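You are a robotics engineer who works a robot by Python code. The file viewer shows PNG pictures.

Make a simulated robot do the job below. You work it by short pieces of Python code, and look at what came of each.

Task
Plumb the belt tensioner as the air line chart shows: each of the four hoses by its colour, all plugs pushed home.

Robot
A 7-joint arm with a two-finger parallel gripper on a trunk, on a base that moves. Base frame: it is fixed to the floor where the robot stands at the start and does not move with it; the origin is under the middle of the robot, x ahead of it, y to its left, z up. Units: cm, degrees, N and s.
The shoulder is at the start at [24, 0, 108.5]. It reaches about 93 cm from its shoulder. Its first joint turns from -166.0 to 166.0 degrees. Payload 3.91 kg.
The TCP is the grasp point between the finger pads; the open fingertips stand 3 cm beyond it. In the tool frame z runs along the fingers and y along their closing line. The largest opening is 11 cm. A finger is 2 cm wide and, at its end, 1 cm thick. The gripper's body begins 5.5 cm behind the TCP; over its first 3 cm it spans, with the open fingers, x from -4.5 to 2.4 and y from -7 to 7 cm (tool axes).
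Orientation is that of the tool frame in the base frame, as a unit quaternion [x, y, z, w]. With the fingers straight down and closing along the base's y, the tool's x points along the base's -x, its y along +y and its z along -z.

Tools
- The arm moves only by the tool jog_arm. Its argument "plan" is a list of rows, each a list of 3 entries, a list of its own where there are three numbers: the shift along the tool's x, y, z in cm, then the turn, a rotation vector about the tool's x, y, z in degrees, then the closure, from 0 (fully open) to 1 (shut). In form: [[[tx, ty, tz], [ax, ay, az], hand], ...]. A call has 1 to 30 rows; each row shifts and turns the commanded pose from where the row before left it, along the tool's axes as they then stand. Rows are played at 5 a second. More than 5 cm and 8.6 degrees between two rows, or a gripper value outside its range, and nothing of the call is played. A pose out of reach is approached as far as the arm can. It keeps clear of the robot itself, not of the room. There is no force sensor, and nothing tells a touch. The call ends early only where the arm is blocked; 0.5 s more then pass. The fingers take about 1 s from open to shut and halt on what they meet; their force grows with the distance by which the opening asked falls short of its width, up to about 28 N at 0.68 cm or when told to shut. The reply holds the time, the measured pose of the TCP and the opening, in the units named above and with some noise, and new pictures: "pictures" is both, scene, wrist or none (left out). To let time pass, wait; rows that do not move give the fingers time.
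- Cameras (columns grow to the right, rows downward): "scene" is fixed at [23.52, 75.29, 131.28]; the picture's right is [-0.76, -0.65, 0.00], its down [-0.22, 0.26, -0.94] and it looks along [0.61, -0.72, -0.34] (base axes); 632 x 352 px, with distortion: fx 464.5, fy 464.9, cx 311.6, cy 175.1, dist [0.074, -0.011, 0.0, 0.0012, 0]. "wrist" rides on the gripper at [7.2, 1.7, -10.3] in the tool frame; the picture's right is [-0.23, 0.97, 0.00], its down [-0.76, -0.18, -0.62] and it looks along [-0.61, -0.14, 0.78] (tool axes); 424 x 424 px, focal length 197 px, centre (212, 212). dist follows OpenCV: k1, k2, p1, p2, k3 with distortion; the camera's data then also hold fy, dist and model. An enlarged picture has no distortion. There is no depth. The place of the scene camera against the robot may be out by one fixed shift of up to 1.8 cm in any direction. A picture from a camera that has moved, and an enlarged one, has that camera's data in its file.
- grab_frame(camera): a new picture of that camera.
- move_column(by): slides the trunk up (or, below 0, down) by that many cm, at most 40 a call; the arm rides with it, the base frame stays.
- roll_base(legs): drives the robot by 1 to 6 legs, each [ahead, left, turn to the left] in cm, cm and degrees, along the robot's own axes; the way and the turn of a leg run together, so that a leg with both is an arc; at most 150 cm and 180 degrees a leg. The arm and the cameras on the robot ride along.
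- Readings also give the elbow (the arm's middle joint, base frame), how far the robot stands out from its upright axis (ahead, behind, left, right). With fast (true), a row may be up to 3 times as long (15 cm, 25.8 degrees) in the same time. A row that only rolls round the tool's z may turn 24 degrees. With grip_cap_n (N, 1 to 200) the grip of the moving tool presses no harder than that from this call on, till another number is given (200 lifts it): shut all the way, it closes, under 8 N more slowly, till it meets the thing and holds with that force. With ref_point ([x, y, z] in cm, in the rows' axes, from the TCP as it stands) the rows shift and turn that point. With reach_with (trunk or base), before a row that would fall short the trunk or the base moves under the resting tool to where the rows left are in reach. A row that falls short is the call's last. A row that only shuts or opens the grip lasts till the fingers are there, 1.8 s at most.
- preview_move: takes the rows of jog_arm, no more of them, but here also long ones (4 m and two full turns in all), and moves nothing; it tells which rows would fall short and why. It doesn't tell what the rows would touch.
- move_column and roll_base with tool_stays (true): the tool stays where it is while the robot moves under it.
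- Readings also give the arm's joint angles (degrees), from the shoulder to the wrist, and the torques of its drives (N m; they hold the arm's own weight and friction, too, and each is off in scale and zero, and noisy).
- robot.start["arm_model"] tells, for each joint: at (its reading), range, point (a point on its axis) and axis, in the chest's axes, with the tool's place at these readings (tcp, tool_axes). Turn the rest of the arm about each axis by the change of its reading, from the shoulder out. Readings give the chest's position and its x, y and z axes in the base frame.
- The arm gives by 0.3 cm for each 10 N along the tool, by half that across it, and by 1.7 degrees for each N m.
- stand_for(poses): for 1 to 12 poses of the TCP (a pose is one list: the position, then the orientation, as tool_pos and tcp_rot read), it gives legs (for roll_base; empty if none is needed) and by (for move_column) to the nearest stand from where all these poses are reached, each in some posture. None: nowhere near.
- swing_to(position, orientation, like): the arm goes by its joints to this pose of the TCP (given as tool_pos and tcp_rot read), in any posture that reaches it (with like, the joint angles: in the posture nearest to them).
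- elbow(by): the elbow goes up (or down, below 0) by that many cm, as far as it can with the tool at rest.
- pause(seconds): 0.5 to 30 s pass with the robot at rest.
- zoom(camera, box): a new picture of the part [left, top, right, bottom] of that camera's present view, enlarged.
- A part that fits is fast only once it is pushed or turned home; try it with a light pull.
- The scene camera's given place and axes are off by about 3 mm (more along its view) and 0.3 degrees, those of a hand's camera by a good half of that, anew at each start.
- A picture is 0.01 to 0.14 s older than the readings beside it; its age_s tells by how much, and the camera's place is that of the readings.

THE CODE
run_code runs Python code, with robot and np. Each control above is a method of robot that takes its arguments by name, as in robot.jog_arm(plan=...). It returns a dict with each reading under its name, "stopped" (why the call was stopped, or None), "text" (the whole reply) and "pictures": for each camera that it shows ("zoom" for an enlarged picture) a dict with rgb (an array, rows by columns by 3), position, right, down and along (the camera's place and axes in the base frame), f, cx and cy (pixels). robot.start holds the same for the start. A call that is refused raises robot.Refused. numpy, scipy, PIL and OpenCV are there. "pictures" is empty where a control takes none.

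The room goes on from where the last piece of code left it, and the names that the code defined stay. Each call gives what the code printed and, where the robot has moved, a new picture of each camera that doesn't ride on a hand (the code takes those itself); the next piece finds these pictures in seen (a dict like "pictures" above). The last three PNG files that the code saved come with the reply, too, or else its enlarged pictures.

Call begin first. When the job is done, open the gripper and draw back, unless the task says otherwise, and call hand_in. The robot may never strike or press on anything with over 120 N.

Request:
begin()

```text
The code runs in /workdir/runs/start0.
time: 0.0
tool_pos: [36.4, 31.41, 117.99]
tcp_rot: [0.0, 1.0, 0.0, 0.0]
opening: 11.01
joint angles: [-1.0, 115.5, -55.5, 113.8, -51.1, 107.1, -51.0]
joint torques: [-0.08, 11.95, 6.2, -4.34, 0.07, -0.05, 0.04]
elbow: [55.62, 3.37, 125.86]
trunk travel left (down, up): [-60.0, 8.2]
robot x, y, heading: [-0.04, 0.11, 0.1]
stands out: [63.3, 34.0, 38.4, 34.0]
chest position: [13.94, -0.08, 108.48]
chest axes: [[1.0, 0.0, 0.0], [0.0, 1.0, 0.0], [0.0, 0.0, 1.0]]
at 0 s; pictures: scene
```

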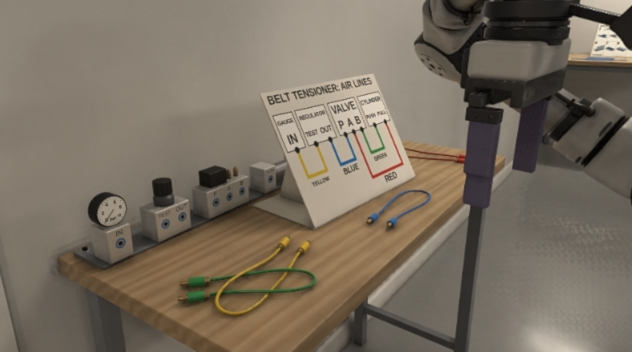

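```python
print(robot.start.keys())
print(robot.start['arm_model'])
print(robot.start['text'])
for k,v in robot.start['pictures'].items():
    print(k,{a:b for a,b in v.items() if a!='rgb'})
r=robot.zoom(camera='scene',box=[250,60,430,240])
r=robot.zoom(camera='scene',box=[60,140,300,280])
r=robot.grab_frame(camera='wrist')
from PIL import Image
Image.fromarray(r['pictures']['wrist']['rgb']).save('w.png')
print({a:b for a,b in r['pictures']['wrist'].items() if a!='rgb'})
```

```text
dict_keys(['stopped', 'text', 'time', 'tool_pos', 'tcp_rot', 'opening', 'joint angles', 'joint torques', 'elbow', 'trunk travel left (down, up)', 'robot x, y, heading', 'stands out', 'chest position', 'chest axes', 'pictures', 'arm_model'])
{'at': [-1.04, 115.51, -55.46, 113.84, -51.05, 107.09, -50.99], 'range': [[-164.0, 164.0], [-66.0, 124.0], [-147.0, 147.0], [2.0, 147.0], [-164.0, 164.0], [-115.0, 115.0], [-172.0, 172.0]], 'point': [[10.0, 0.0, 10.0], [10.0, 0.0, 0.0], [19.75, 0.18, 4.65], [41.57, 3.48, 17.31], [37.18, 13.26, 22.82], [22.45, 31.44, 30.01], [22.45, 31.44, 23.01]], 'axis': [[0.0, 0.0, -1.0], [0.0182, -0.9998, 0.0], [0.9024, 0.0164, 0.4307], [-0.3444, -0.5734, 0.7434], [-0.6017, 0.7426, 0.294], [-0.7769, -0.6296, 0.0001], [-0.0001, 0.0, -1.0]], 'slides': [False, False, False, False, False, False, False], 'tcp': [22.45, 31.44, 9.51], 'tool_axes': [[-1.0, -0.0002, 0.0001], [-0.0002, 1.0, 0.0], [-0.0001, 0.0, -1.0]]}
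time: 0.0
tool_pos: [36.4, 31.41, 117.99]
tcp_rot: [0.0, 1.0, 0.0, 0.0]
opening: 11.01
joint angles: [-1.0, 115.5, -55.5, 113.8, -51.1, 107.1, -51.0]
joint torques: [-0.08, 11.95, 6.2, -4.34, 0.07, -0.05, 0.04]
elbow: [55.62, 3.37, 125.86]
trunk travel left (down, up): [-60.0, 8.2]
robot x, y, heading: [-0.04, 0.11, 0.1]
stands out: [63.3, 34.0, 38.4, 34.0]
chest position: [13.94, -0.08, 108.48]
chest axes: [[1.0, 0.0, 0.0], [0.0, 1.0, 0.0], [0.0, 0.0, 1.0]]
scene {'position': array([ 23.52,  75.29, 131.28]), 'right': array([-0.7599, -0.65  ,  0.    ]), 'down': array([-0.2189,  0.2559, -0.9416]), 'along': array([ 0.6121, -0.7155, -0.3368]), 'f': 464.5, 'cx': 311.6, 'cy': 175.1, 'fy': 464.9, 'dist': array([ 0.074 , -0.011 ,  0.    ,  0.0012,  0.    ]), 'model': 'radial', 'age_s': 0.086}
wrist {'position': array([ 29.22,  33.05, 128.31]), 'right': array([0.2266, 0.974 , 0.0017]), 'down': array([ 0.7619, -0.1784,  0.6226]), 'along': array([ 0.6066, -0.1398, -0.7825]), 'f': 197.4, 'cx': 212.0, 'cy': 212.0, 'age_s': 0.046}
{'position': array([ 29.22,  33.05, 128.31]), 'right': array([0.2266, 0.974 , 0.0017]), 'down': array([ 0.7619, -0.1784,  0.6226]), 'along': array([ 0.6066, -0.1398, -0.7825]), 'f': 197.4, 'cx': 212.0, 'cy': 212.0, 'age_s': 0.046}
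at 0 s; pictures: w.png
```

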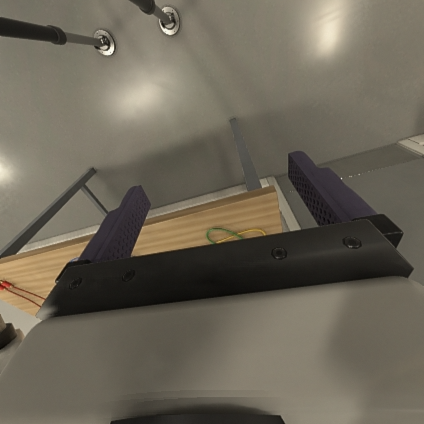

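```python
r=robot.zoom(camera='scene',box=[250,60,430,240])
print({a:b for a,b in r['pictures']['zoom'].items() if a!='rgb'}, r['pictures']['zoom']['rgb'].shape)
r=robot.zoom(camera='scene',box=[60,140,300,280])
r=robot.zoom(camera='scene',box=[160,210,340,330])
```

```text
{'position': array([ 23.52,  75.29, 131.28]), 'right': array([-0.7599, -0.65  ,  0.    ]), 'down': array([-0.2189,  0.2559, -0.9416]), 'along': array([ 0.6121, -0.7155, -0.3368]), 'f': 910.2, 'cx': 260.8, 'cy': 224.1, 'age_s': 0.086} (351, 632, 3)
at 0 s; pictures: 005_zoom.png, 006_zoom.png, 007_zoom.png
```

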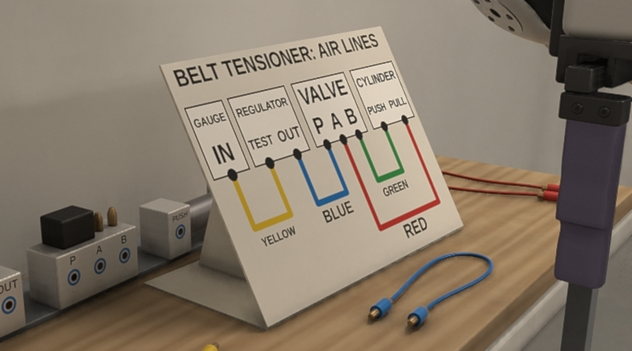

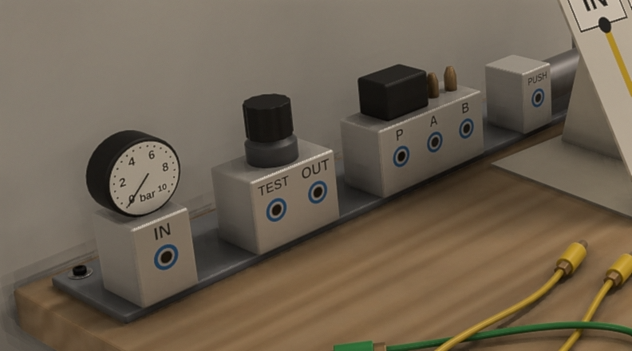

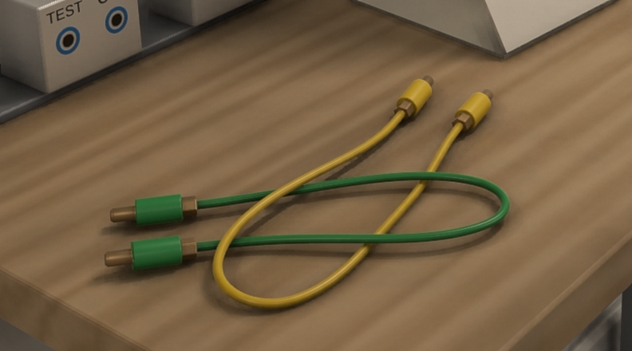

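```python
r=robot.zoom(camera='scene',box=[305,95,410,185])
r=robot.zoom(camera='scene',box=[390,120,520,200])
r=robot.zoom(camera='scene',box=[350,175,450,235])
```

```text
at 0 s; pictures: 008_zoom.png, 009_zoom.png, 010_zoom.png
```

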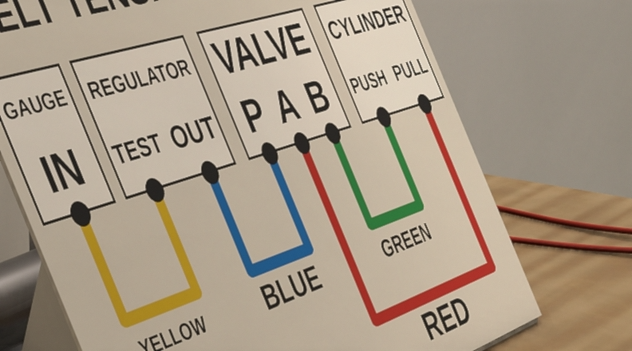

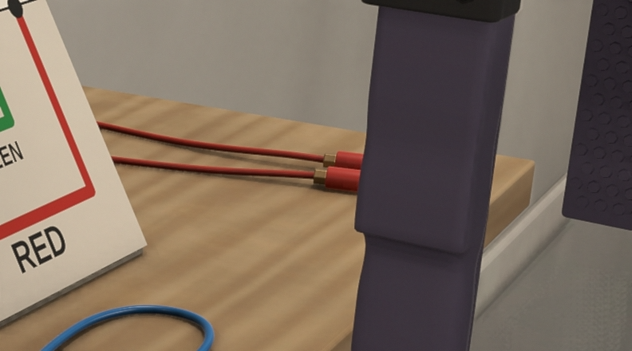

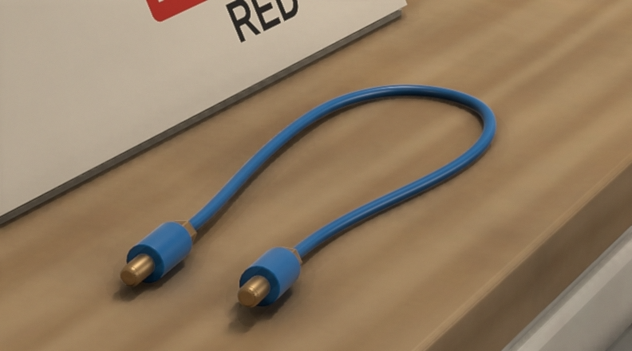

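```python
import numpy as np, cv2
from PIL import Image
from scipy.spatial.transform import Rotation as Rot
np.set_printoptions(precision=2,suppress=True,linewidth=160)
def ray(c,u,v):
    x=(u-c['cx'])/c['f']; y=(v-c['cy'])/c.get('fy',c['f'])
    if 'dist' in c and c['dist'] is not None:
        K=np.array([[c['f'],0,c['cx']],[0,c.get('fy',c['f']),c['cy']],[0,0,1.]])
        x,y=cv2.undistortPoints(np.array([[[u,v]]],float),K,np.array(c['dist'],float))[0,0]
    d=np.array(c['along'])+x*np.array(c['right'])+y*np.array(c['down'])
    return np.array(c['position'],float),d/np.linalg.norm(d)
def proj(c,P):
    P=np.array(P,float)-np.array(c['position'])
    z=P@c['along']; x=P@c['right']/z; y=P@c['down']/z
    if 'dist' in c and c['dist'] is not None:
        k1,k2,p1,p2,k3=c['dist']; r2=x*x+y*y; s=1+k1*r2+k2*r2*r2+k3*r2**3
        x,y=x*s+2*p1*x*y+p2*(r2+2*x*x), y*s+p1*(r2+2*y*y)+2*p2*x*y
    return np.array([c['cx']+c['f']*x,c['cy']+c.get('fy',c['f'])*y])
def onz(c,u,v,z):
    o,d=ray(c,u,v); return o+d*(z-o[2])/d[2]
def onplane(c,u,v,p,n):
    o,d=ray(c,u,v); return o+d*((np.array(p)-o)@n)/(d@n)
def tri(obs):
    A=np.zeros((3,3));b=np.zeros(3);R=[]
    for c,u,v in obs:
        o,d=ray(c,u,v); M=np.eye(3)-np.outer(d,d); A+=M;b+=M@o;R.append((o,M))
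    P=np.linalg.solve(A,b)
    return P,[round(float(np.linalg.norm(M@(P-o))),2) for o,M in R]
S0=robot.start['pictures']['scene']; W0=robot.start['pictures']['wrist']
print(tri([(S0,315,279),(W0,207,234)]))
Image.fromarray(W0['rgb']).resize((1060,1060),Image.LANCZOS).save('w.png')
```

```text
(array([67.89, 22.63, 87.96]), [0.1, 0.1])
at 0 s; pictures: w.png
```

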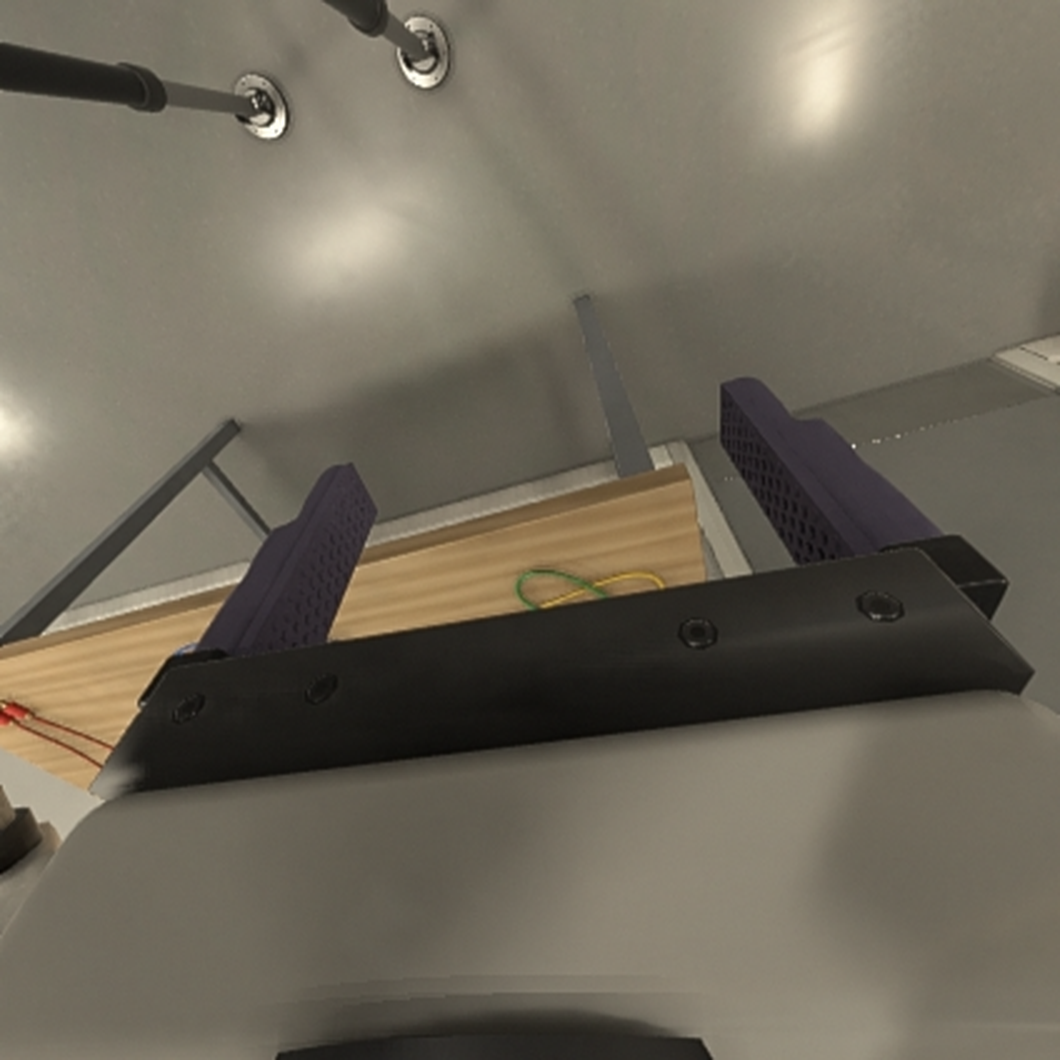

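```python
zt=87.5
for n,(u,v) in dict(backleft=(57,258),right_far=(503,160),chartFL=(312,229),chartFR=(415,176),chartBL=(254,205),gaugeFL=(110,264),regFL=(157,241),regFR=(190,229),valveFL=(208,217),valveFR=(248,202),push=(266,193),
   g1=(196,282),g2=(195,296),y1=(285,242),y2=(304,247),b1=(373,218),b2=(393,221),r1=(462,156),r2=(461,160)).items():
    print(n,onz(S0,u,v,zt))
for n,(u,v) in dict(corner=(275,190),edge=(0,265),red=(5,285)).items(): print(n,onz(W0,u,v,zt))
for n,(u,v) in dict(p1=(105,42),p2=(169,20),leg1=(233,119),leg2=(93,169)).items(): print(n,onz(W0,u,v,0))
```

```text
backleft [109.3   47.19  87.5 ]
right_far [ 67.81 -65.78  87.5 ]
chartFL [81.07  7.89 87.5 ]
chartFR [ 80.83 -35.78  87.5 ]
chartBL [99.8   7.13 87.5 ]
gaugeFL [99.81 42.17 87.5 ]
regFL [101.18  31.9   87.5 ]
regFR [100.66  24.5   87.5 ]
valveFL [102.63  18.35  87.5 ]
valveFR [102.23   6.82  87.5 ]
push [103.12  -0.04  87.5 ]
g1 [83.03 35.89 87.5 ]
g2 [79.79 38.45 87.5 ]
y1 [81.4  15.79 87.5 ]
y2 [77.16 14.88 87.5 ]
b1 [74.36 -5.1  87.5 ]
b2 [70.2  -6.65 87.5 ]
r1 [ 78.84 -61.81  87.5 ]
r2 [ 77.35 -57.71  87.5 ]
corner [57.69 42.2  87.5 ]
edge [ 66.77 -48.53  87.5 ]
red [ 77.15 -57.34  87.5 ]
p1 [ 12.46 -16.94   0.  ]
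p2 [12.23 16.56  0.  ]
leg1 [61.64 38.76  0.  ]
leg2 [ 71.66 -63.01   0.  ]
at 0 s; pictures: none, as the robot has not moved
```

```python
ST={'r':robot.start,'hand':0.0}
def upd(r):
    if 'tool_pos' in r: ST['r']=r
    return r
def pose():
    r=ST['r']; return np.array(r['tool_pos'],float),Rot.from_quat(r['tcp_rot'])
def rows_to(p0,R0,p1,R1,hand,step=3.0,astep=6.0,nmin=1):
    p1=np.array(p1,float); rv=(R0.inv()*R1).as_rotvec()
    n=int(max(nmin,np.ceil(np.linalg.norm(p1-p0)/step),np.ceil(np.degrees(np.linalg.norm(rv))/astep)))
    rows=[];R=R0
    for i in range(n):
        rows.append([R.inv().apply((p1-p0)/n).tolist(),np.degrees(rv/n).tolist(),float(hand)])
        R=R*Rot.from_rotvec(rv/n)
    return rows
def status(r=None):
    r=r or ST['r']
    print('t',r['time'],'pos',r['tool_pos'],'q',r['tcp_rot'],'open',r['opening'],'J',r['joint angles'],'elb',r['elbow'],'stopped',r['stopped'])
def play(rows,**kw):
    r=None
    for i in range(0,len(rows),30):
        r=upd(robot.jog_arm(plan=rows[i:i+30],**kw))
        if r['stopped']: print('STOPPED',r['stopped']); break
    return r
def goto(p,R=None,hand=None,step=3.0,astep=6.0,quiet=False,**kw):
    p0,R0=pose()
    if R is None: R=R0
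    if hand is not None: ST['hand']=hand
    r=play(rows_to(p0,R0,p,R,ST['hand'],step,astep),**kw)
    if not quiet: status(r)
    return r
def prev(p,R=None):
    p0,R0=pose()
    if R is None: R=R0
    r=robot.preview_move(plan=rows_to(p0,R0,p,R,ST['hand'],400,720)); print(r['text']); return r
def W(name=None,scale=2):
    r=robot.grab_frame(camera='wrist'); c=r['pictures']['wrist']
    if name: Image.fromarray(c['rgb']).resize((424*scale,424*scale),Image.LANCZOS).save(name+'.png')
    return c
def Z(cam,box,name=None,scale=1):
    c=robot.zoom(camera=cam,box=[int(round(b)) for b in box])['pictures']['zoom']
    if name:
        im=Image.fromarray(c['rgb']); im.resize((im.width*scale,im.height*scale),Image.LANCZOS).save(name+'.png')
    return c
DOWN=Rot.from_quat([0,1,0,0])
print(onplane(S0,260,92,[0,7.9,0],np.array([0,1,0])),onplane(S0,373,74,[0,-35.8,0],np.array([0,1,0])))
prev([68,25,125],DOWN)
```

```text
[ 95.43   7.9  114.75] [ 96.11 -35.8  114.02]
every row is in reach
at 0 s; pictures: scene
```

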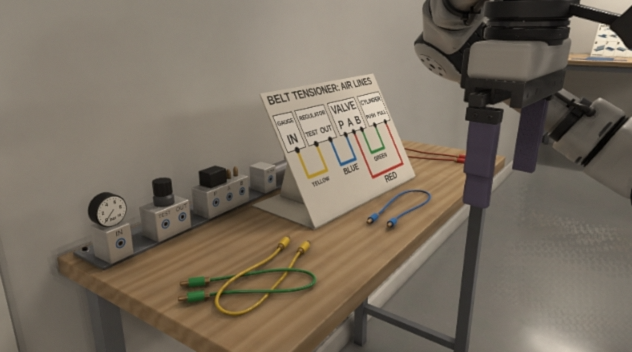

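```python
goto([72,25,125],DOWN)
W1=W('w1',2)
```

```text
t 3.1 pos [72.14, 25.07, 125.0] q [0.0, 1.0, 0.0, -0.002] open 11.01 J [9.1, 122.9, -77.0, 60.7, -64.9, 115.6, -118.8] elb [53.75, -1.27, 128.9] stopped None
at 3 s; pictures: scene, w1.png
```

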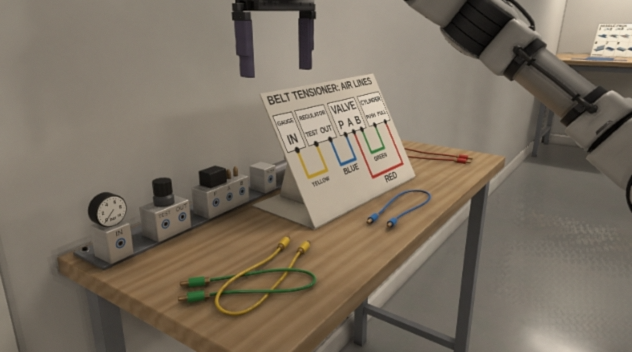

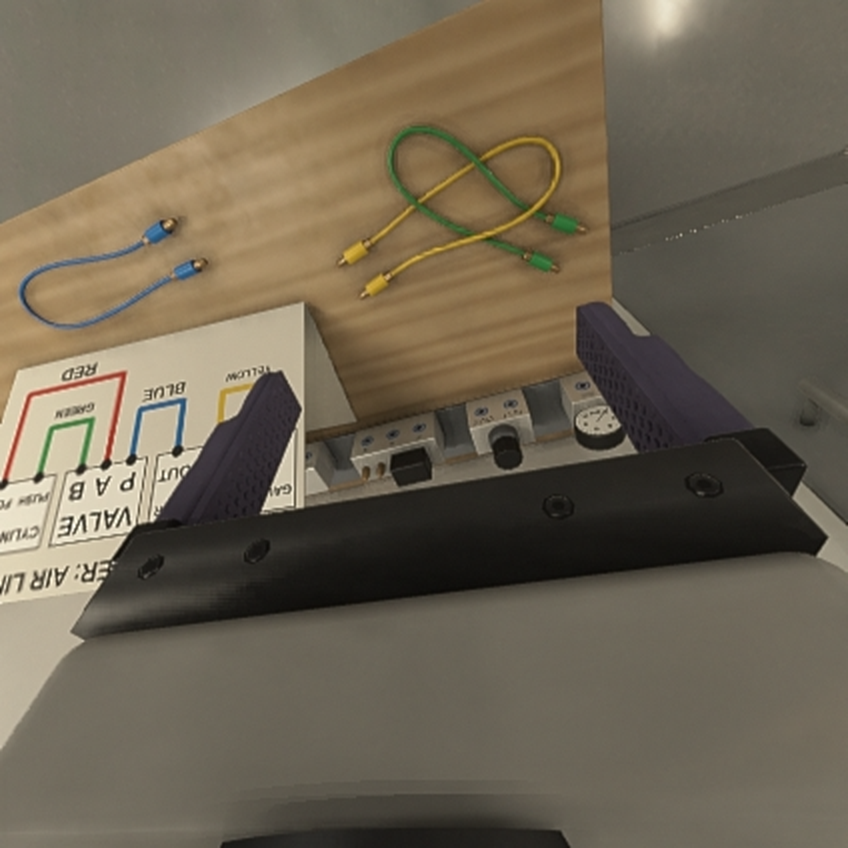

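```python
Z1=Z('wrist',[140,140,320,250],'z1',2)
Z2=Z('wrist',[155,50,305,160],'z2',2)
Z3=Z('scene',[220,140,330,235],'z3',2)
```

```text
at 3 s; pictures: z1.png, z2.png, z3.png
```

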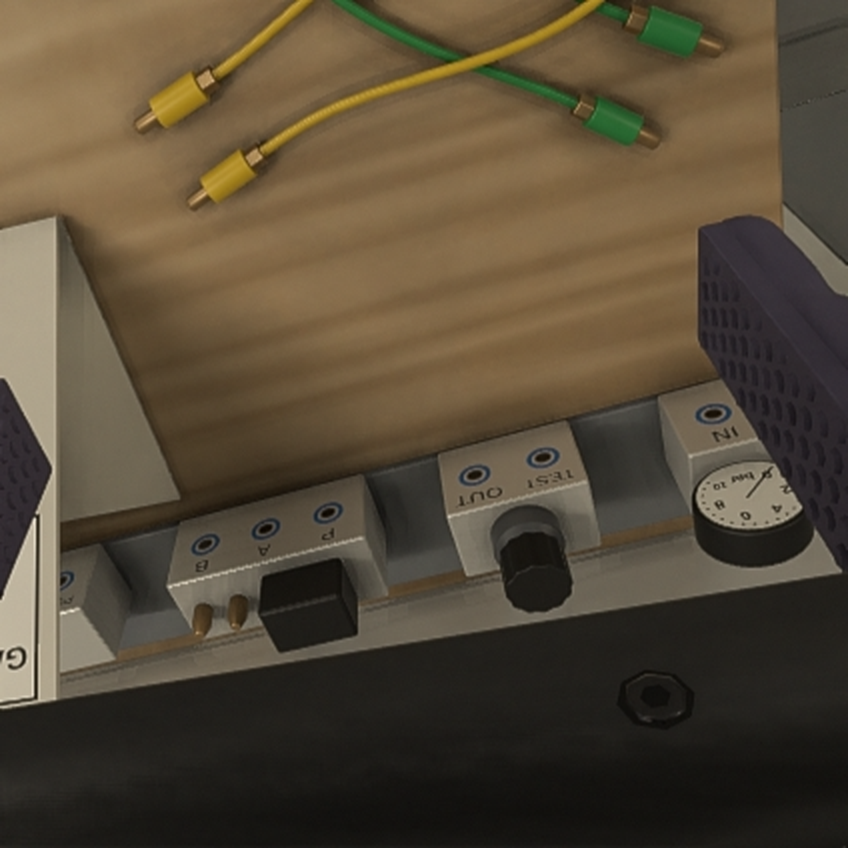

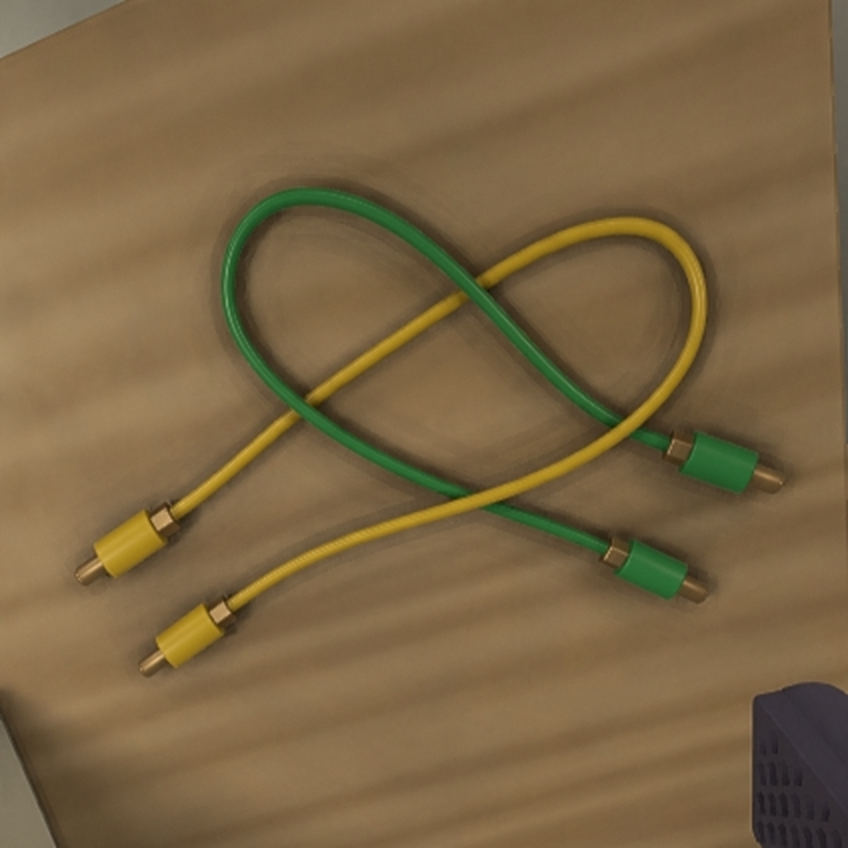

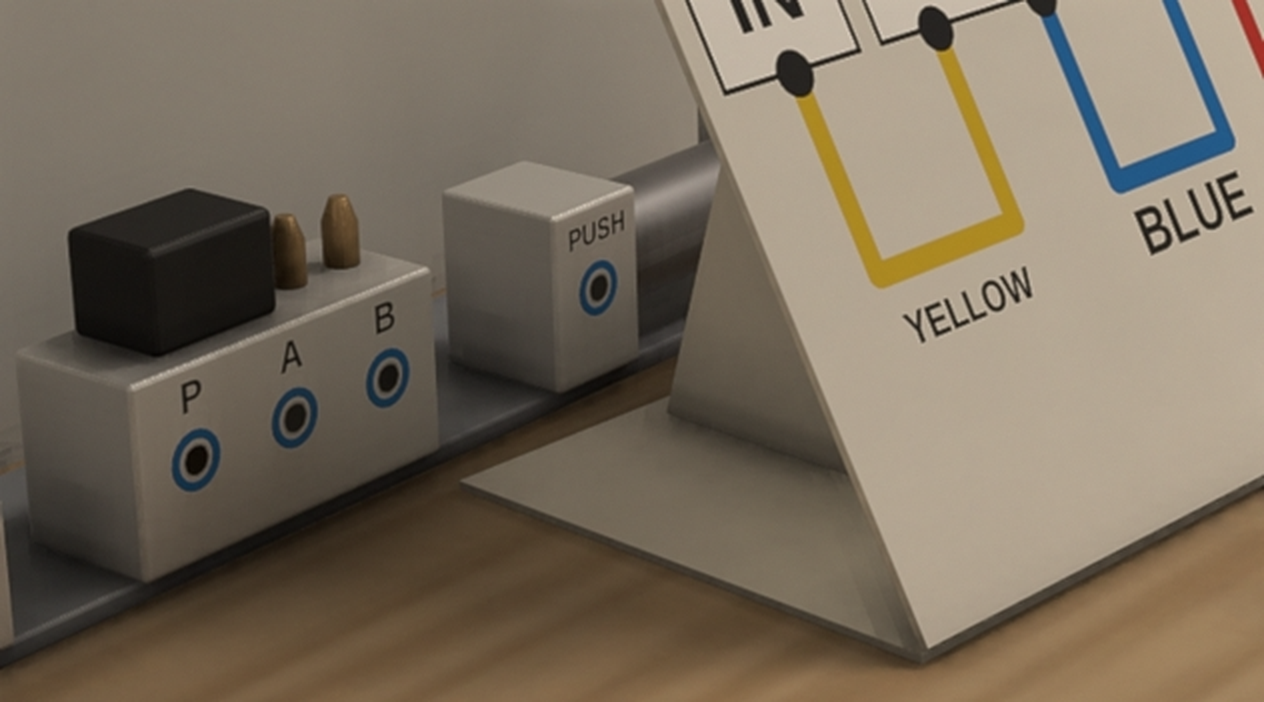

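```python
status(upd(robot.move_column(by=8)))
r=upd(robot.roll_base(legs=[[15,0,0]])); print(r['text'])
W2=W('w2',2)
```

```text
t 4.6 pos [72.18, 25.07, 133.01] q [0.0, 1.0, -0.001, -0.001] open 11.01 J [9.4, 123.3, -77.6, 61.1, -64.2, 115.0, -118.8] elb [53.93, -1.74, 136.89] stopped None
time: 6.5
tool_pos: [86.92, 25.34, 133.16]
tcp_rot: [-0.002, 1.0, 0.0, -0.001]
opening: 11.01
joint angles: [9.4, 123.4, -77.6, 61.0, -64.2, 115.0, -118.9]
joint torques: [-0.14, 18.18, 5.8, -2.85, 0.09, -0.02, 0.05]
elbow: [68.88, -1.13, 136.96]
trunk travel left (down, up): [-68.0, 0.2]
robot x, y, heading: [14.95, 0.09, 0.0]
stands out: [76.9, 34.0, 34.0, 34.0]
chest position: [28.98, 0.12, 116.56]
chest axes: [[1.0, 0.0038, 0.0004], [-0.0038, 1.0, 0.0], [-0.0004, 0.0, 1.0]]
at 6 s; pictures: scene, w2.png
```

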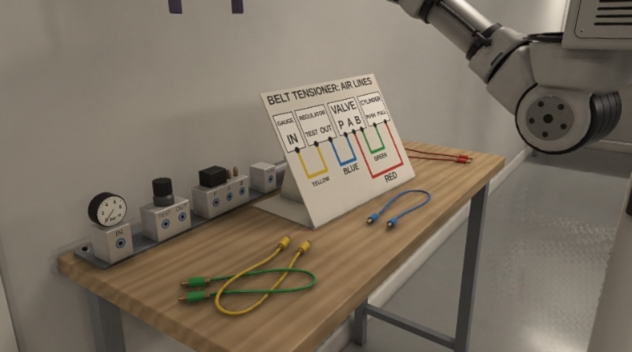

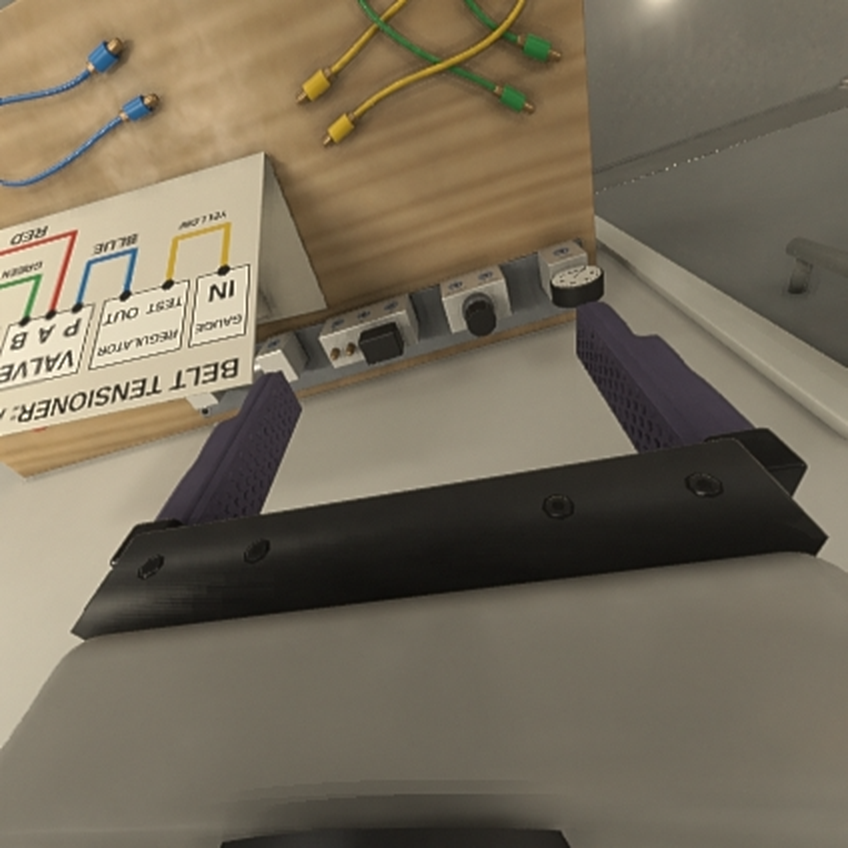

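```python
def Rz(a): return Rot.from_euler('z',a,degrees=True)
def Ry(a): return Rot.from_euler('y',a,degrees=True)
def Rx(a): return Rot.from_euler('x',a,degrees=True)
Rv=Rz(-85)*DOWN
print(Rv.as_matrix())
prev([98,8,128],Rv)
goto([98,8,128],Rv)
W3=W('w3',2)
```

```text
[[-0.09  1.    0.  ]
 [ 1.    0.09  0.  ]
 [ 0.    0.   -1.  ]]
every row is in reach
t 9.9 pos [97.84, 7.9, 128.01] q [0.675, 0.738, 0.002, -0.002] open 11.01 J [23.6, 121.2, -88.4, 53.7, -64.5, 108.8, -60.0] elb [68.82, -8.88, 135.38] stopped None
at 10 s; pictures: scene, w3.png
```

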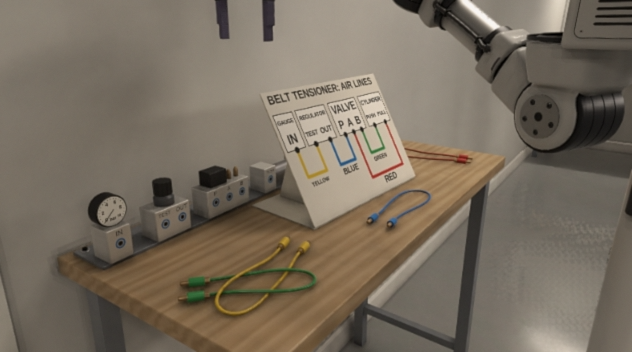

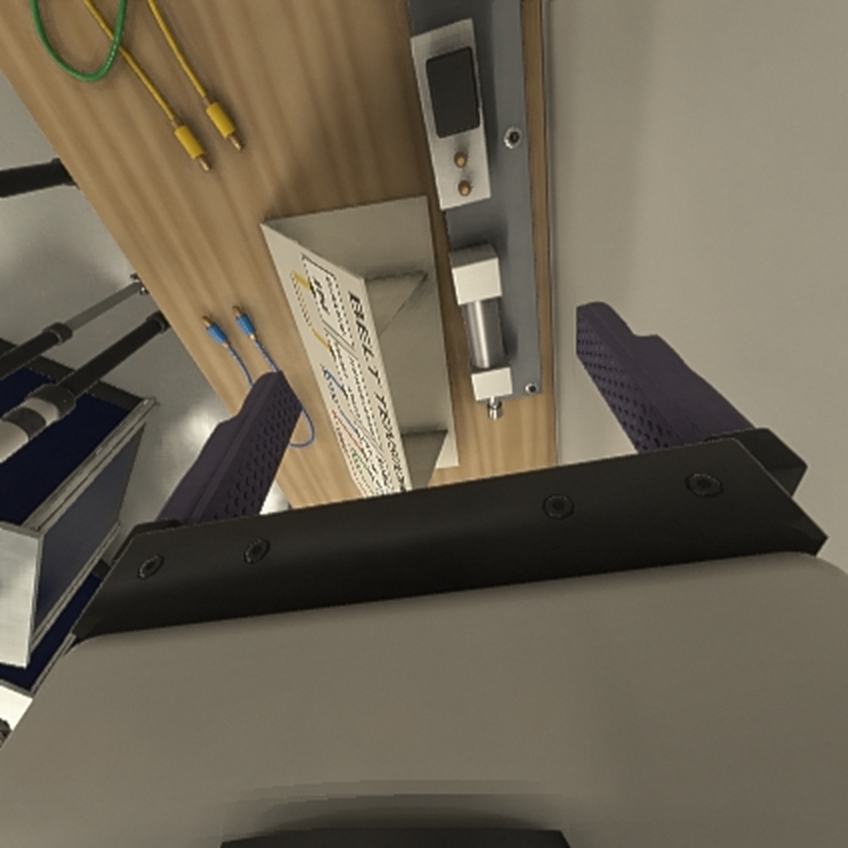

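```python
Z4=Z('wrist',[120,85,285,250],'z4',2)
Z5=Z('wrist',[185,0,285,100],'z5',2)
```

```text
at 10 s; pictures: z4.png, z5.png
```

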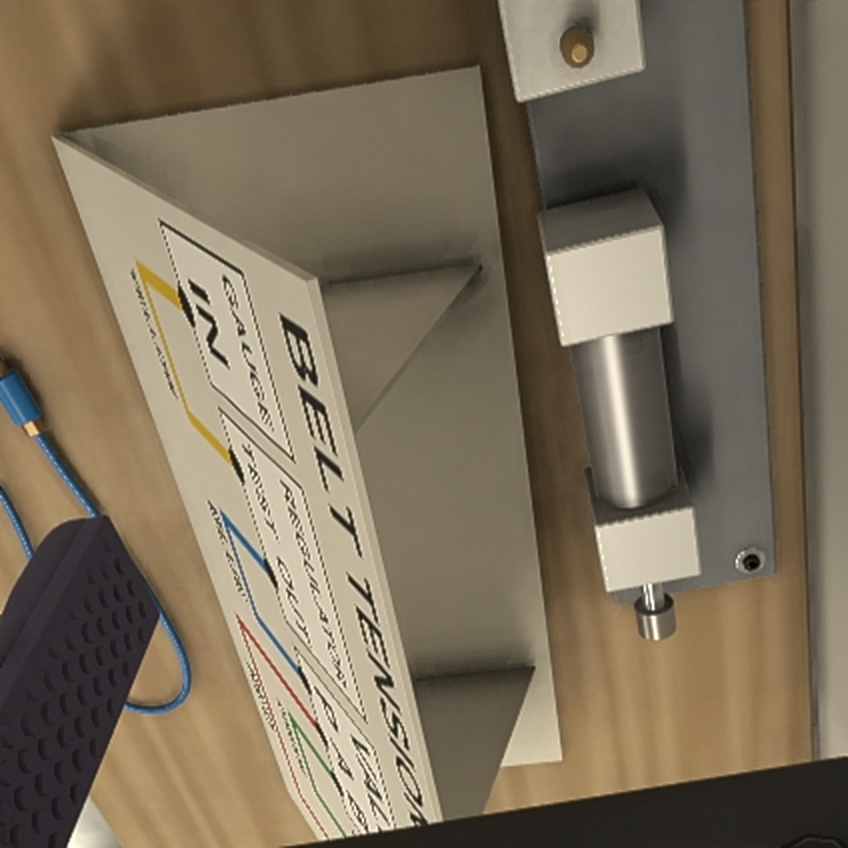

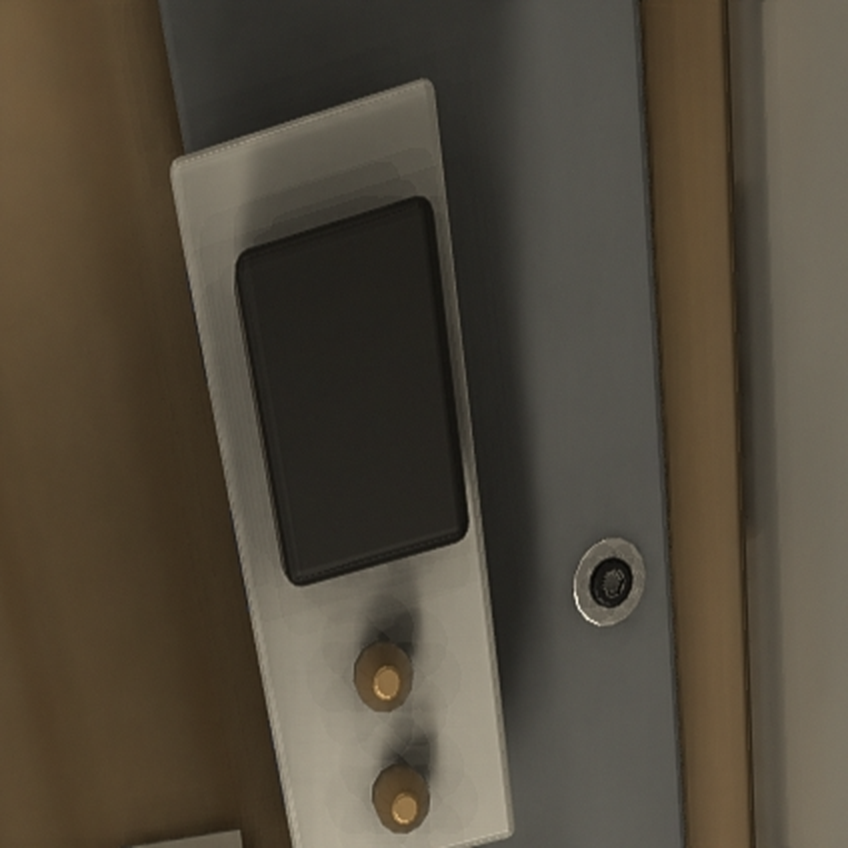

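```python
def h(c,u,v,s=2): return (c,(u+.5)/s-.5,(v+.5)/s-.5)
print('FL',tri([h(Z1,60,216),h(Z4,53,137),h(W2,264,153)]),tri([h(Z1,60,216),h(Z4,53,137),h(Z3,928,650)]))
print('BL',tri([h(Z1,181,498),h(Z4,479,66)]),tri([h(Z1,181,498),h(Z4,479,66),h(Z3,461,483)]))
print('TL',tri([h(Z4,308,281),h(W2,252,383)]),tri([h(Z4,308,281),h(W2,252,383),(S0,260,92)]))
print('gusset',tri([h(Z4,482,264),h(Z3,668,411)]))
for n,(u,v) in dict(BR=(562,760),g2=(534,667),g1=(482,264),BL=(479,66),plateend=(774,574),plateendF=(617,602),wall1=(793,100),wall2=(812,750)).items(): print(n,onz(*h(Z4,u,v),87.8))
for n,a,b in [('P',(328,512),(196,459)),('A',(266,529),(295,417)),('B',(205,544),(388,377)),('PUSH',(63,580),(598,287))]:
    print(n,tri([h(Z1,*a),h(Z3,*b)]))
Z6=Z('scene',[95,190,205,260],'z6',2)
```

```text
FL (array([79.12,  8.  , 88.52]), [0.14, 0.12, 0.09]) (array([79.28,  8.22, 88.56]), [0.2, 0.37, 0.53])
BL (array([98.23,  8.  , 88.26]), [0.01, 0.01]) (array([98.45,  8.21, 88.2 ]), [0.28, 0.31, 0.59])
TL (array([ 94.16,   8.14, 114.63]), [0.1, 0.1]) (array([ 94.27,   8.44, 114.97]), [0.29, 0.23, 0.4])
gusset (array([97.52,  0.1 , 88.47]), [0.41, 0.41])
BR [ 98.29 -34.51  87.8 ]
g2 [ 97.2  -25.98  87.8 ]
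g1 [97.24 -0.45 87.8 ]
BL [98.22  7.93 87.8 ]
plateend [112.14 -20.83  87.8 ]
plateendF [102.74 -21.59  87.8 ]
wall1 [111.85   4.71  87.8 ]
wall2 [115.38 -35.93  87.8 ]
P (array([99.29, 17.9 , 91.69]), [0.47, 0.47])
A (array([99.7 , 13.86, 91.68]), [0.43, 0.43])
B (array([99.99,  9.85, 91.71]), [0.45, 0.45])
PUSH (array([100.63,   0.1 ,  91.88]), [0.41, 0.41])
at 10 s; pictures: z6.png
```

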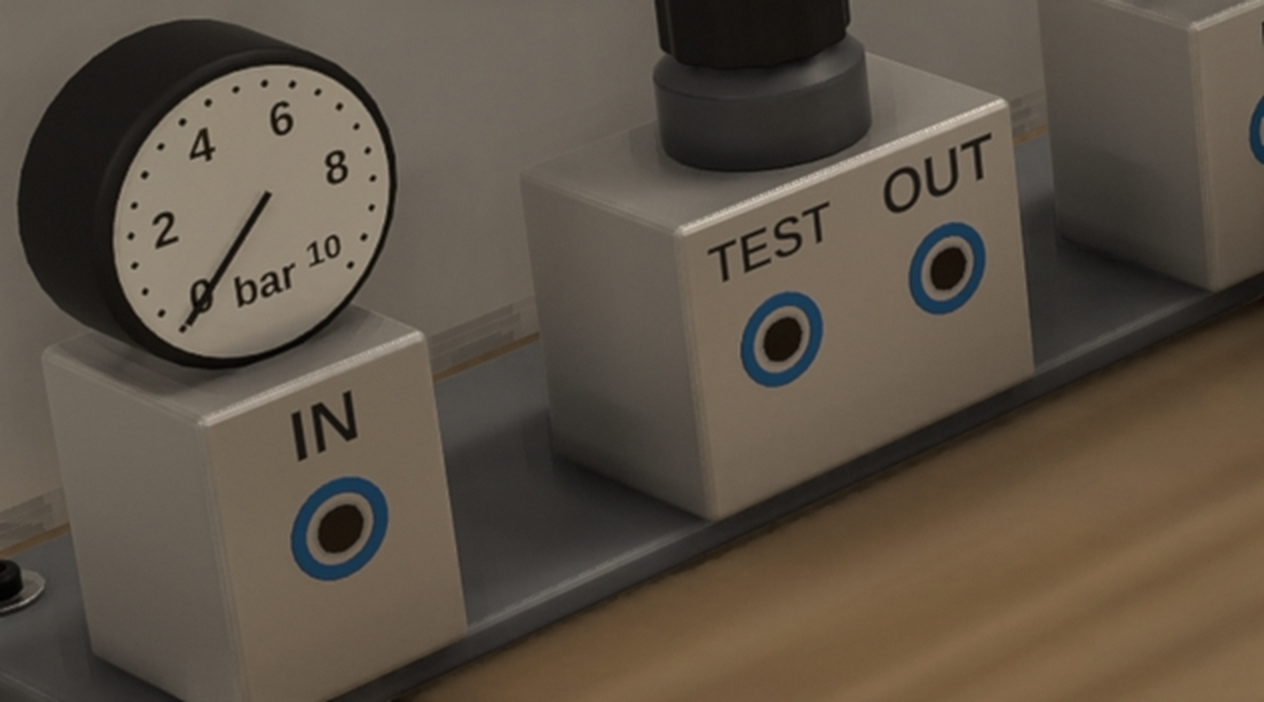

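```python
prev([82,-40,128],DOWN)
goto([82,-40,128],DOWN)
W4=W('w4',2)
```

```text
would fall short: row 1 (row 1: joint 6, 7 at its end (1 is at the shoulder); short by 5.6 cm and 10.0 degrees; another posture of the arm reaches the last pose; with reach_with the robot looks for a place from which the rows are in reach)
t 13.4 pos [83.83, -34.72, 128.08] q [0.082, 0.997, -0.001, 0.001] open 11.01 J [72.9, 113.7, -71.7, 63.2, -75.4, 115.7, -172.7] elb [51.8, -29.78, 132.16] stopped None
at 13 s; pictures: scene, w4.png
```

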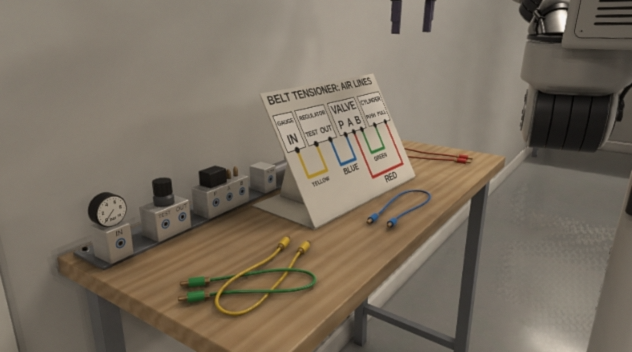

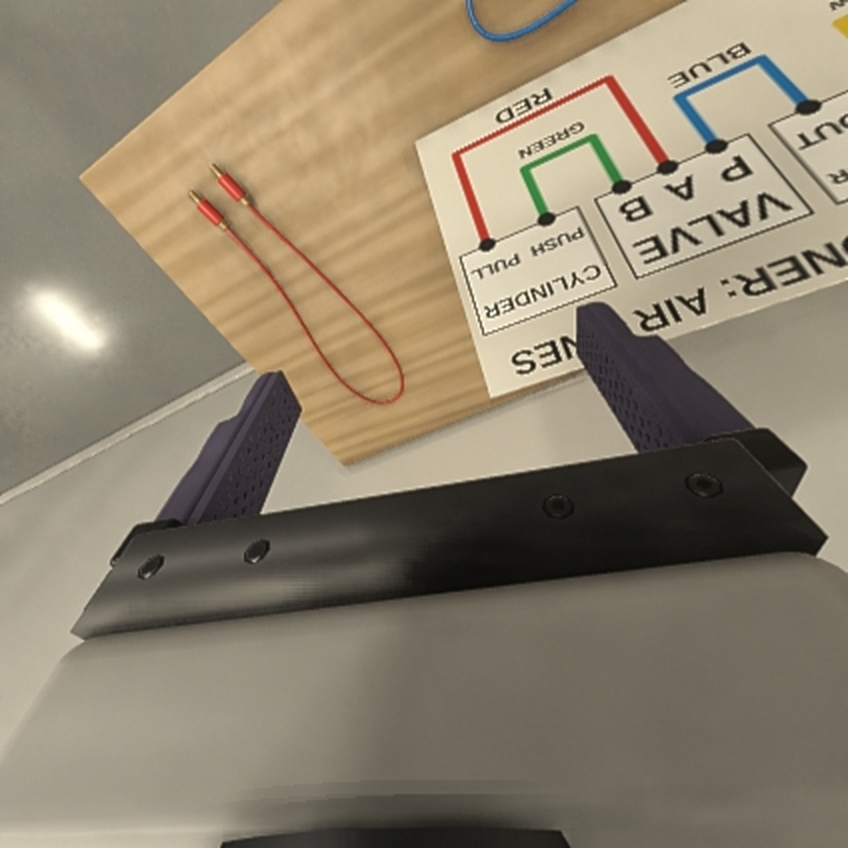

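```python
zt=88.0
for n,(u,v) in dict(FRcorner=(80,178),BRcorner=(347,465),chartFR=(415,142),r1=(231,186),r2=(208,210),r1tip=(213,165),r2tip=(191,191),loop=(388,403),loopL=(402,370),loopR=(325,355)).items(): print(n,onz(*h(W4,u,v),zt+(0.8 if n[0]=='r' else 0)))
print('TR',tri([h(W4,491,397),(S0,373,74)]))
def plen(c,pts,z=88.3):
    P=np.array([onz(*h(c,u,v),z) for u,v in pts]); return np.linalg.norm(np.diff(P,axis=0),axis=1).sum()
print('red',plen(W4,[(225,228),(265,268),(300,318),(330,365),(360,395),(388,403),(402,388),(398,362),(375,328),(330,281),(285,240),(248,204)]))
print('yellow',plen(Z2,[(178,508),(290,415),(480,285),(560,238),(630,224),(680,245),(700,300),(685,365),(640,420),(560,470),(480,500),(330,550),(232,603)]))
print('green',plen(Z2,[(670,443),(620,425),(550,370),(480,290),(400,225),(320,196),(265,207),(232,265),(240,340),(300,405),(400,470),(480,502),(605,546)]))
for n,pts in dict(y1=[(143,670),(163,656),(216,618),(232,604)],y2=[(80,577),(104,563),(155,526),(177,510)],g1=[(706,594),(680,584),(625,558),(606,547)],g2=[(784,482),(752,472),(690,452),(669,443)]).items():
    P=np.array([onz(*h(Z2,u,v),88.85) for u,v in pts]); print(n,P[0],P[3],np.linalg.norm(np.diff(P,axis=0),axis=1))
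AM=robot.start['arm_model']
A_at=np.array(AM['at']);A_rng=np.array(AM['range']);A_pt=np.array(AM['point']);A_ax=np.array(AM['axis']);A_ax/=np.linalg.norm(A_ax,axis=1)[:,None]
A_tcp=np.array(AM['tcp']);A_R=Rot.from_matrix(np.array(AM['tool_axes']).T)
def fk(q,chest=None):
    if chest is None: chest=(np.array(ST['r']['chest position']),np.array(ST['r']['chest axes']).T)
    Rm=chest[1].copy();t=chest[0].copy();pts=[];axs=[]
    for i in range(7):
        pts.append(Rm@A_pt[i]+t);axs.append(Rm@A_ax[i])
        Ri=cv2.Rodrigues(A_ax[i]*np.radians(q[i]-A_at[i]))[0]
        t=t+Rm@(A_pt[i]-Ri@A_pt[i]);Rm=Rm@Ri
    return Rm@A_tcp+t,Rm@A_R.as_matrix(),np.array(pts),np.array(axs)
p,Rm,pts,_=fk(ST['r']['joint angles']);print(p,Rot.from_matrix(Rm).as_quat(),pts[3])
def ik(p,R,q0,chest=None,it=60):
    q=np.array(q0,float);Rt=R.as_matrix()
    for k in range(it):
        pp,Rm,pts,axs=fk(q,chest)
        e=np.r_[np.array(p)-pp,20*cv2.Rodrigues(Rt@Rm.T)[0].ravel()]
        if np.linalg.norm(e)<0.02: return q,pts
        J=np.vstack([np.cross(axs,pp-pts).T,20*axs.T])
        dq=np.degrees(J.T@np.linalg.solve(J@J.T+1*np.eye(6),e)); dq*=min(1,25/np.abs(dq).max())
        q=np.clip(q+dq,A_rng[:,0],A_rng[:,1])
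    return None,None
def margin(q): return np.minimum(q-A_rng[:,0],A_rng[:,1]-q).min()
def sols(p,R,chest=None,n=60,top=6,zmin=100):
    rng=np.random.default_rng(0);out=[]
    for i in range(n):
        q,pts=ik(p,R,rng.uniform(A_rng[:,0]*.7,A_rng[:,1]*.8),chest)
        if q is not None and pts[3][2]>zmin: out.append((margin(q),q,pts[3]))
    out.sort(key=lambda a:-a[0])
    for m,q,e in out[:top]: print('  m%.0f'%m,q.round(0),'elbow',e.round(0))
    return out
def TR(yaw,tilt=30): return Rz(yaw)*Ry(-tilt)*DOWN
print(TR(0).as_matrix())
for p,R in [([95,40,94],TR(5)),([98,0,94],TR(5)),([81,17,91],TR(-70)),([80,37,91],TR(55))]:
    print(p); s=sols(p,R)
```

```text
FRcorner [ 68.04 -68.8   88.  ]
BRcorner [117.57 -63.83  88.  ]
chartFR [ 79.2  -33.85  88.  ]
r1 [ 75.02 -53.77  88.8 ]
r2 [ 75.9  -57.71  88.8 ]
r1tip [ 72.75 -54.24  88.8 ]
r2tip [ 73.72 -58.11  88.8 ]
loop [108.14 -51.09  88.  ]
loopL [103.55 -46.56  88.  ]
loopR [ 97.03 -55.71  88.  ]
TR (array([ 94.53, -33.67, 114.26]), [0.19, 0.19])
red 65.65804922912531
yellow 43.95462121272476
green 37.841875807378614
y1 [79.96 14.97 88.85] [78.18 19.41 88.85] [1.08 2.81 0.89]
y2 [75.76 13.73 88.85] [74.25 18.32 88.85] [1.17 2.58 1.08]
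g1 [82.19 38.27 88.85] [79.43 34.45 88.85] [1.2  2.59 0.92]
g2 [78.6  41.26 88.85] [76.23 37.03 88.85] [1.35 2.59 0.9 ]
[ 83.77 -34.66 128.22] [ 0.08  1.   -0.    0.  ] [ 51.85 -29.98 132.16]
[[-0.87  0.    0.5 ]
 [ 0.    1.    0.  ]
 [-0.5   0.   -0.87]]
[95, 40, 94]
  m42 [-77.  70.  71.  78. -66. -73.   0.] elbow [ 50.  33. 105.]
  m42 [-77.  69.  71.  78. -66. -73.   0.] elbow [ 50.  33. 105.]
  m40 [-76.  67.  68.  78. -63. -75.   2.] elbow [ 50.  32. 104.]
  m35 [  -1.   85.  -91.   78. -124.   80. -102.] elbow [ 75.   4. 113.]
  m32 [  -2.   92. -100.   78.   64.  -74.   81.] elbow [ 75.   5. 118.]
  m28 [  -3.   96. -105.   78.   68.  -71.   83.] elbow [ 75.   5. 119.]
[98, 0, 94]
  m37 [-52.  80.  89. 106. -54. -78. -60.] elbow [ 63.  26. 110.]
  m35 [-51.  89.  96. 106. 120.  70. 115.] elbow [ 64.  26. 116.]
  m31 [-51.  71.  83. 106. 131.  84. 125.] elbow [ 63.  25. 105.]
  m25 [  52.   99. -104.  106.   69.  -55.   58.] elbow [ 64. -26. 122.]
  m19 [  50.  105. -110.  106.   72.  -49.   61.] elbow [ 64. -25. 125.]
  m18 [-47. 106. 111. 106. 111.  54. 106.] elbow [ 65.  24. 126.]
[81, 17, 91]
  m38 [ -89.   86.   99.  109.   72.   65. -123.] elbow [ 43.  36. 114.]
  m38 [ -90.   79.   94.  109. -102.  -71.   55.] elbow [ 42.  35. 109.]
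  m38 [ -90.   83.   97.  109. -106.  -67.   56.] elbow [ 43.  36. 112.]
  m36 [-90.  71.  88. 109. -96. -79.  53.] elbow [ 42.  34. 105.]
  m18 [ -83.  106.  115.  109. -130.  -46.   69.] elbow [ 46.  34. 125.]
  m15 [  18.   97. -107.  109.  -98.  100.  -19.] elbow [ 74.  -7. 120.]
[80, 37, 91]
  m35 [ 19.  73. -91. 112.  55. -72.  41.] elbow [ 73.  -7. 106.]
  m35 [-96.  83.  97. 112. 129.  78. 104.] elbow [ 39.  36. 112.]
  m34 [  17.   90. -102.  112.   63.  -57.   50.] elbow [ 74.  -7. 116.]
  m33 [-96.  78.  94. 112. 131.  81. 107.] elbow [ 39.  35. 109.]
  m30 [-96.  73.  91. 112. -46. -85. -70.] elbow [ 39.  35. 106.]
  m8 [-83. 116. 124. 112. 114.  47.  83.] elbow [ 46.  33. 131.]
at 13 s; pictures: none, as the robot has not moved
```

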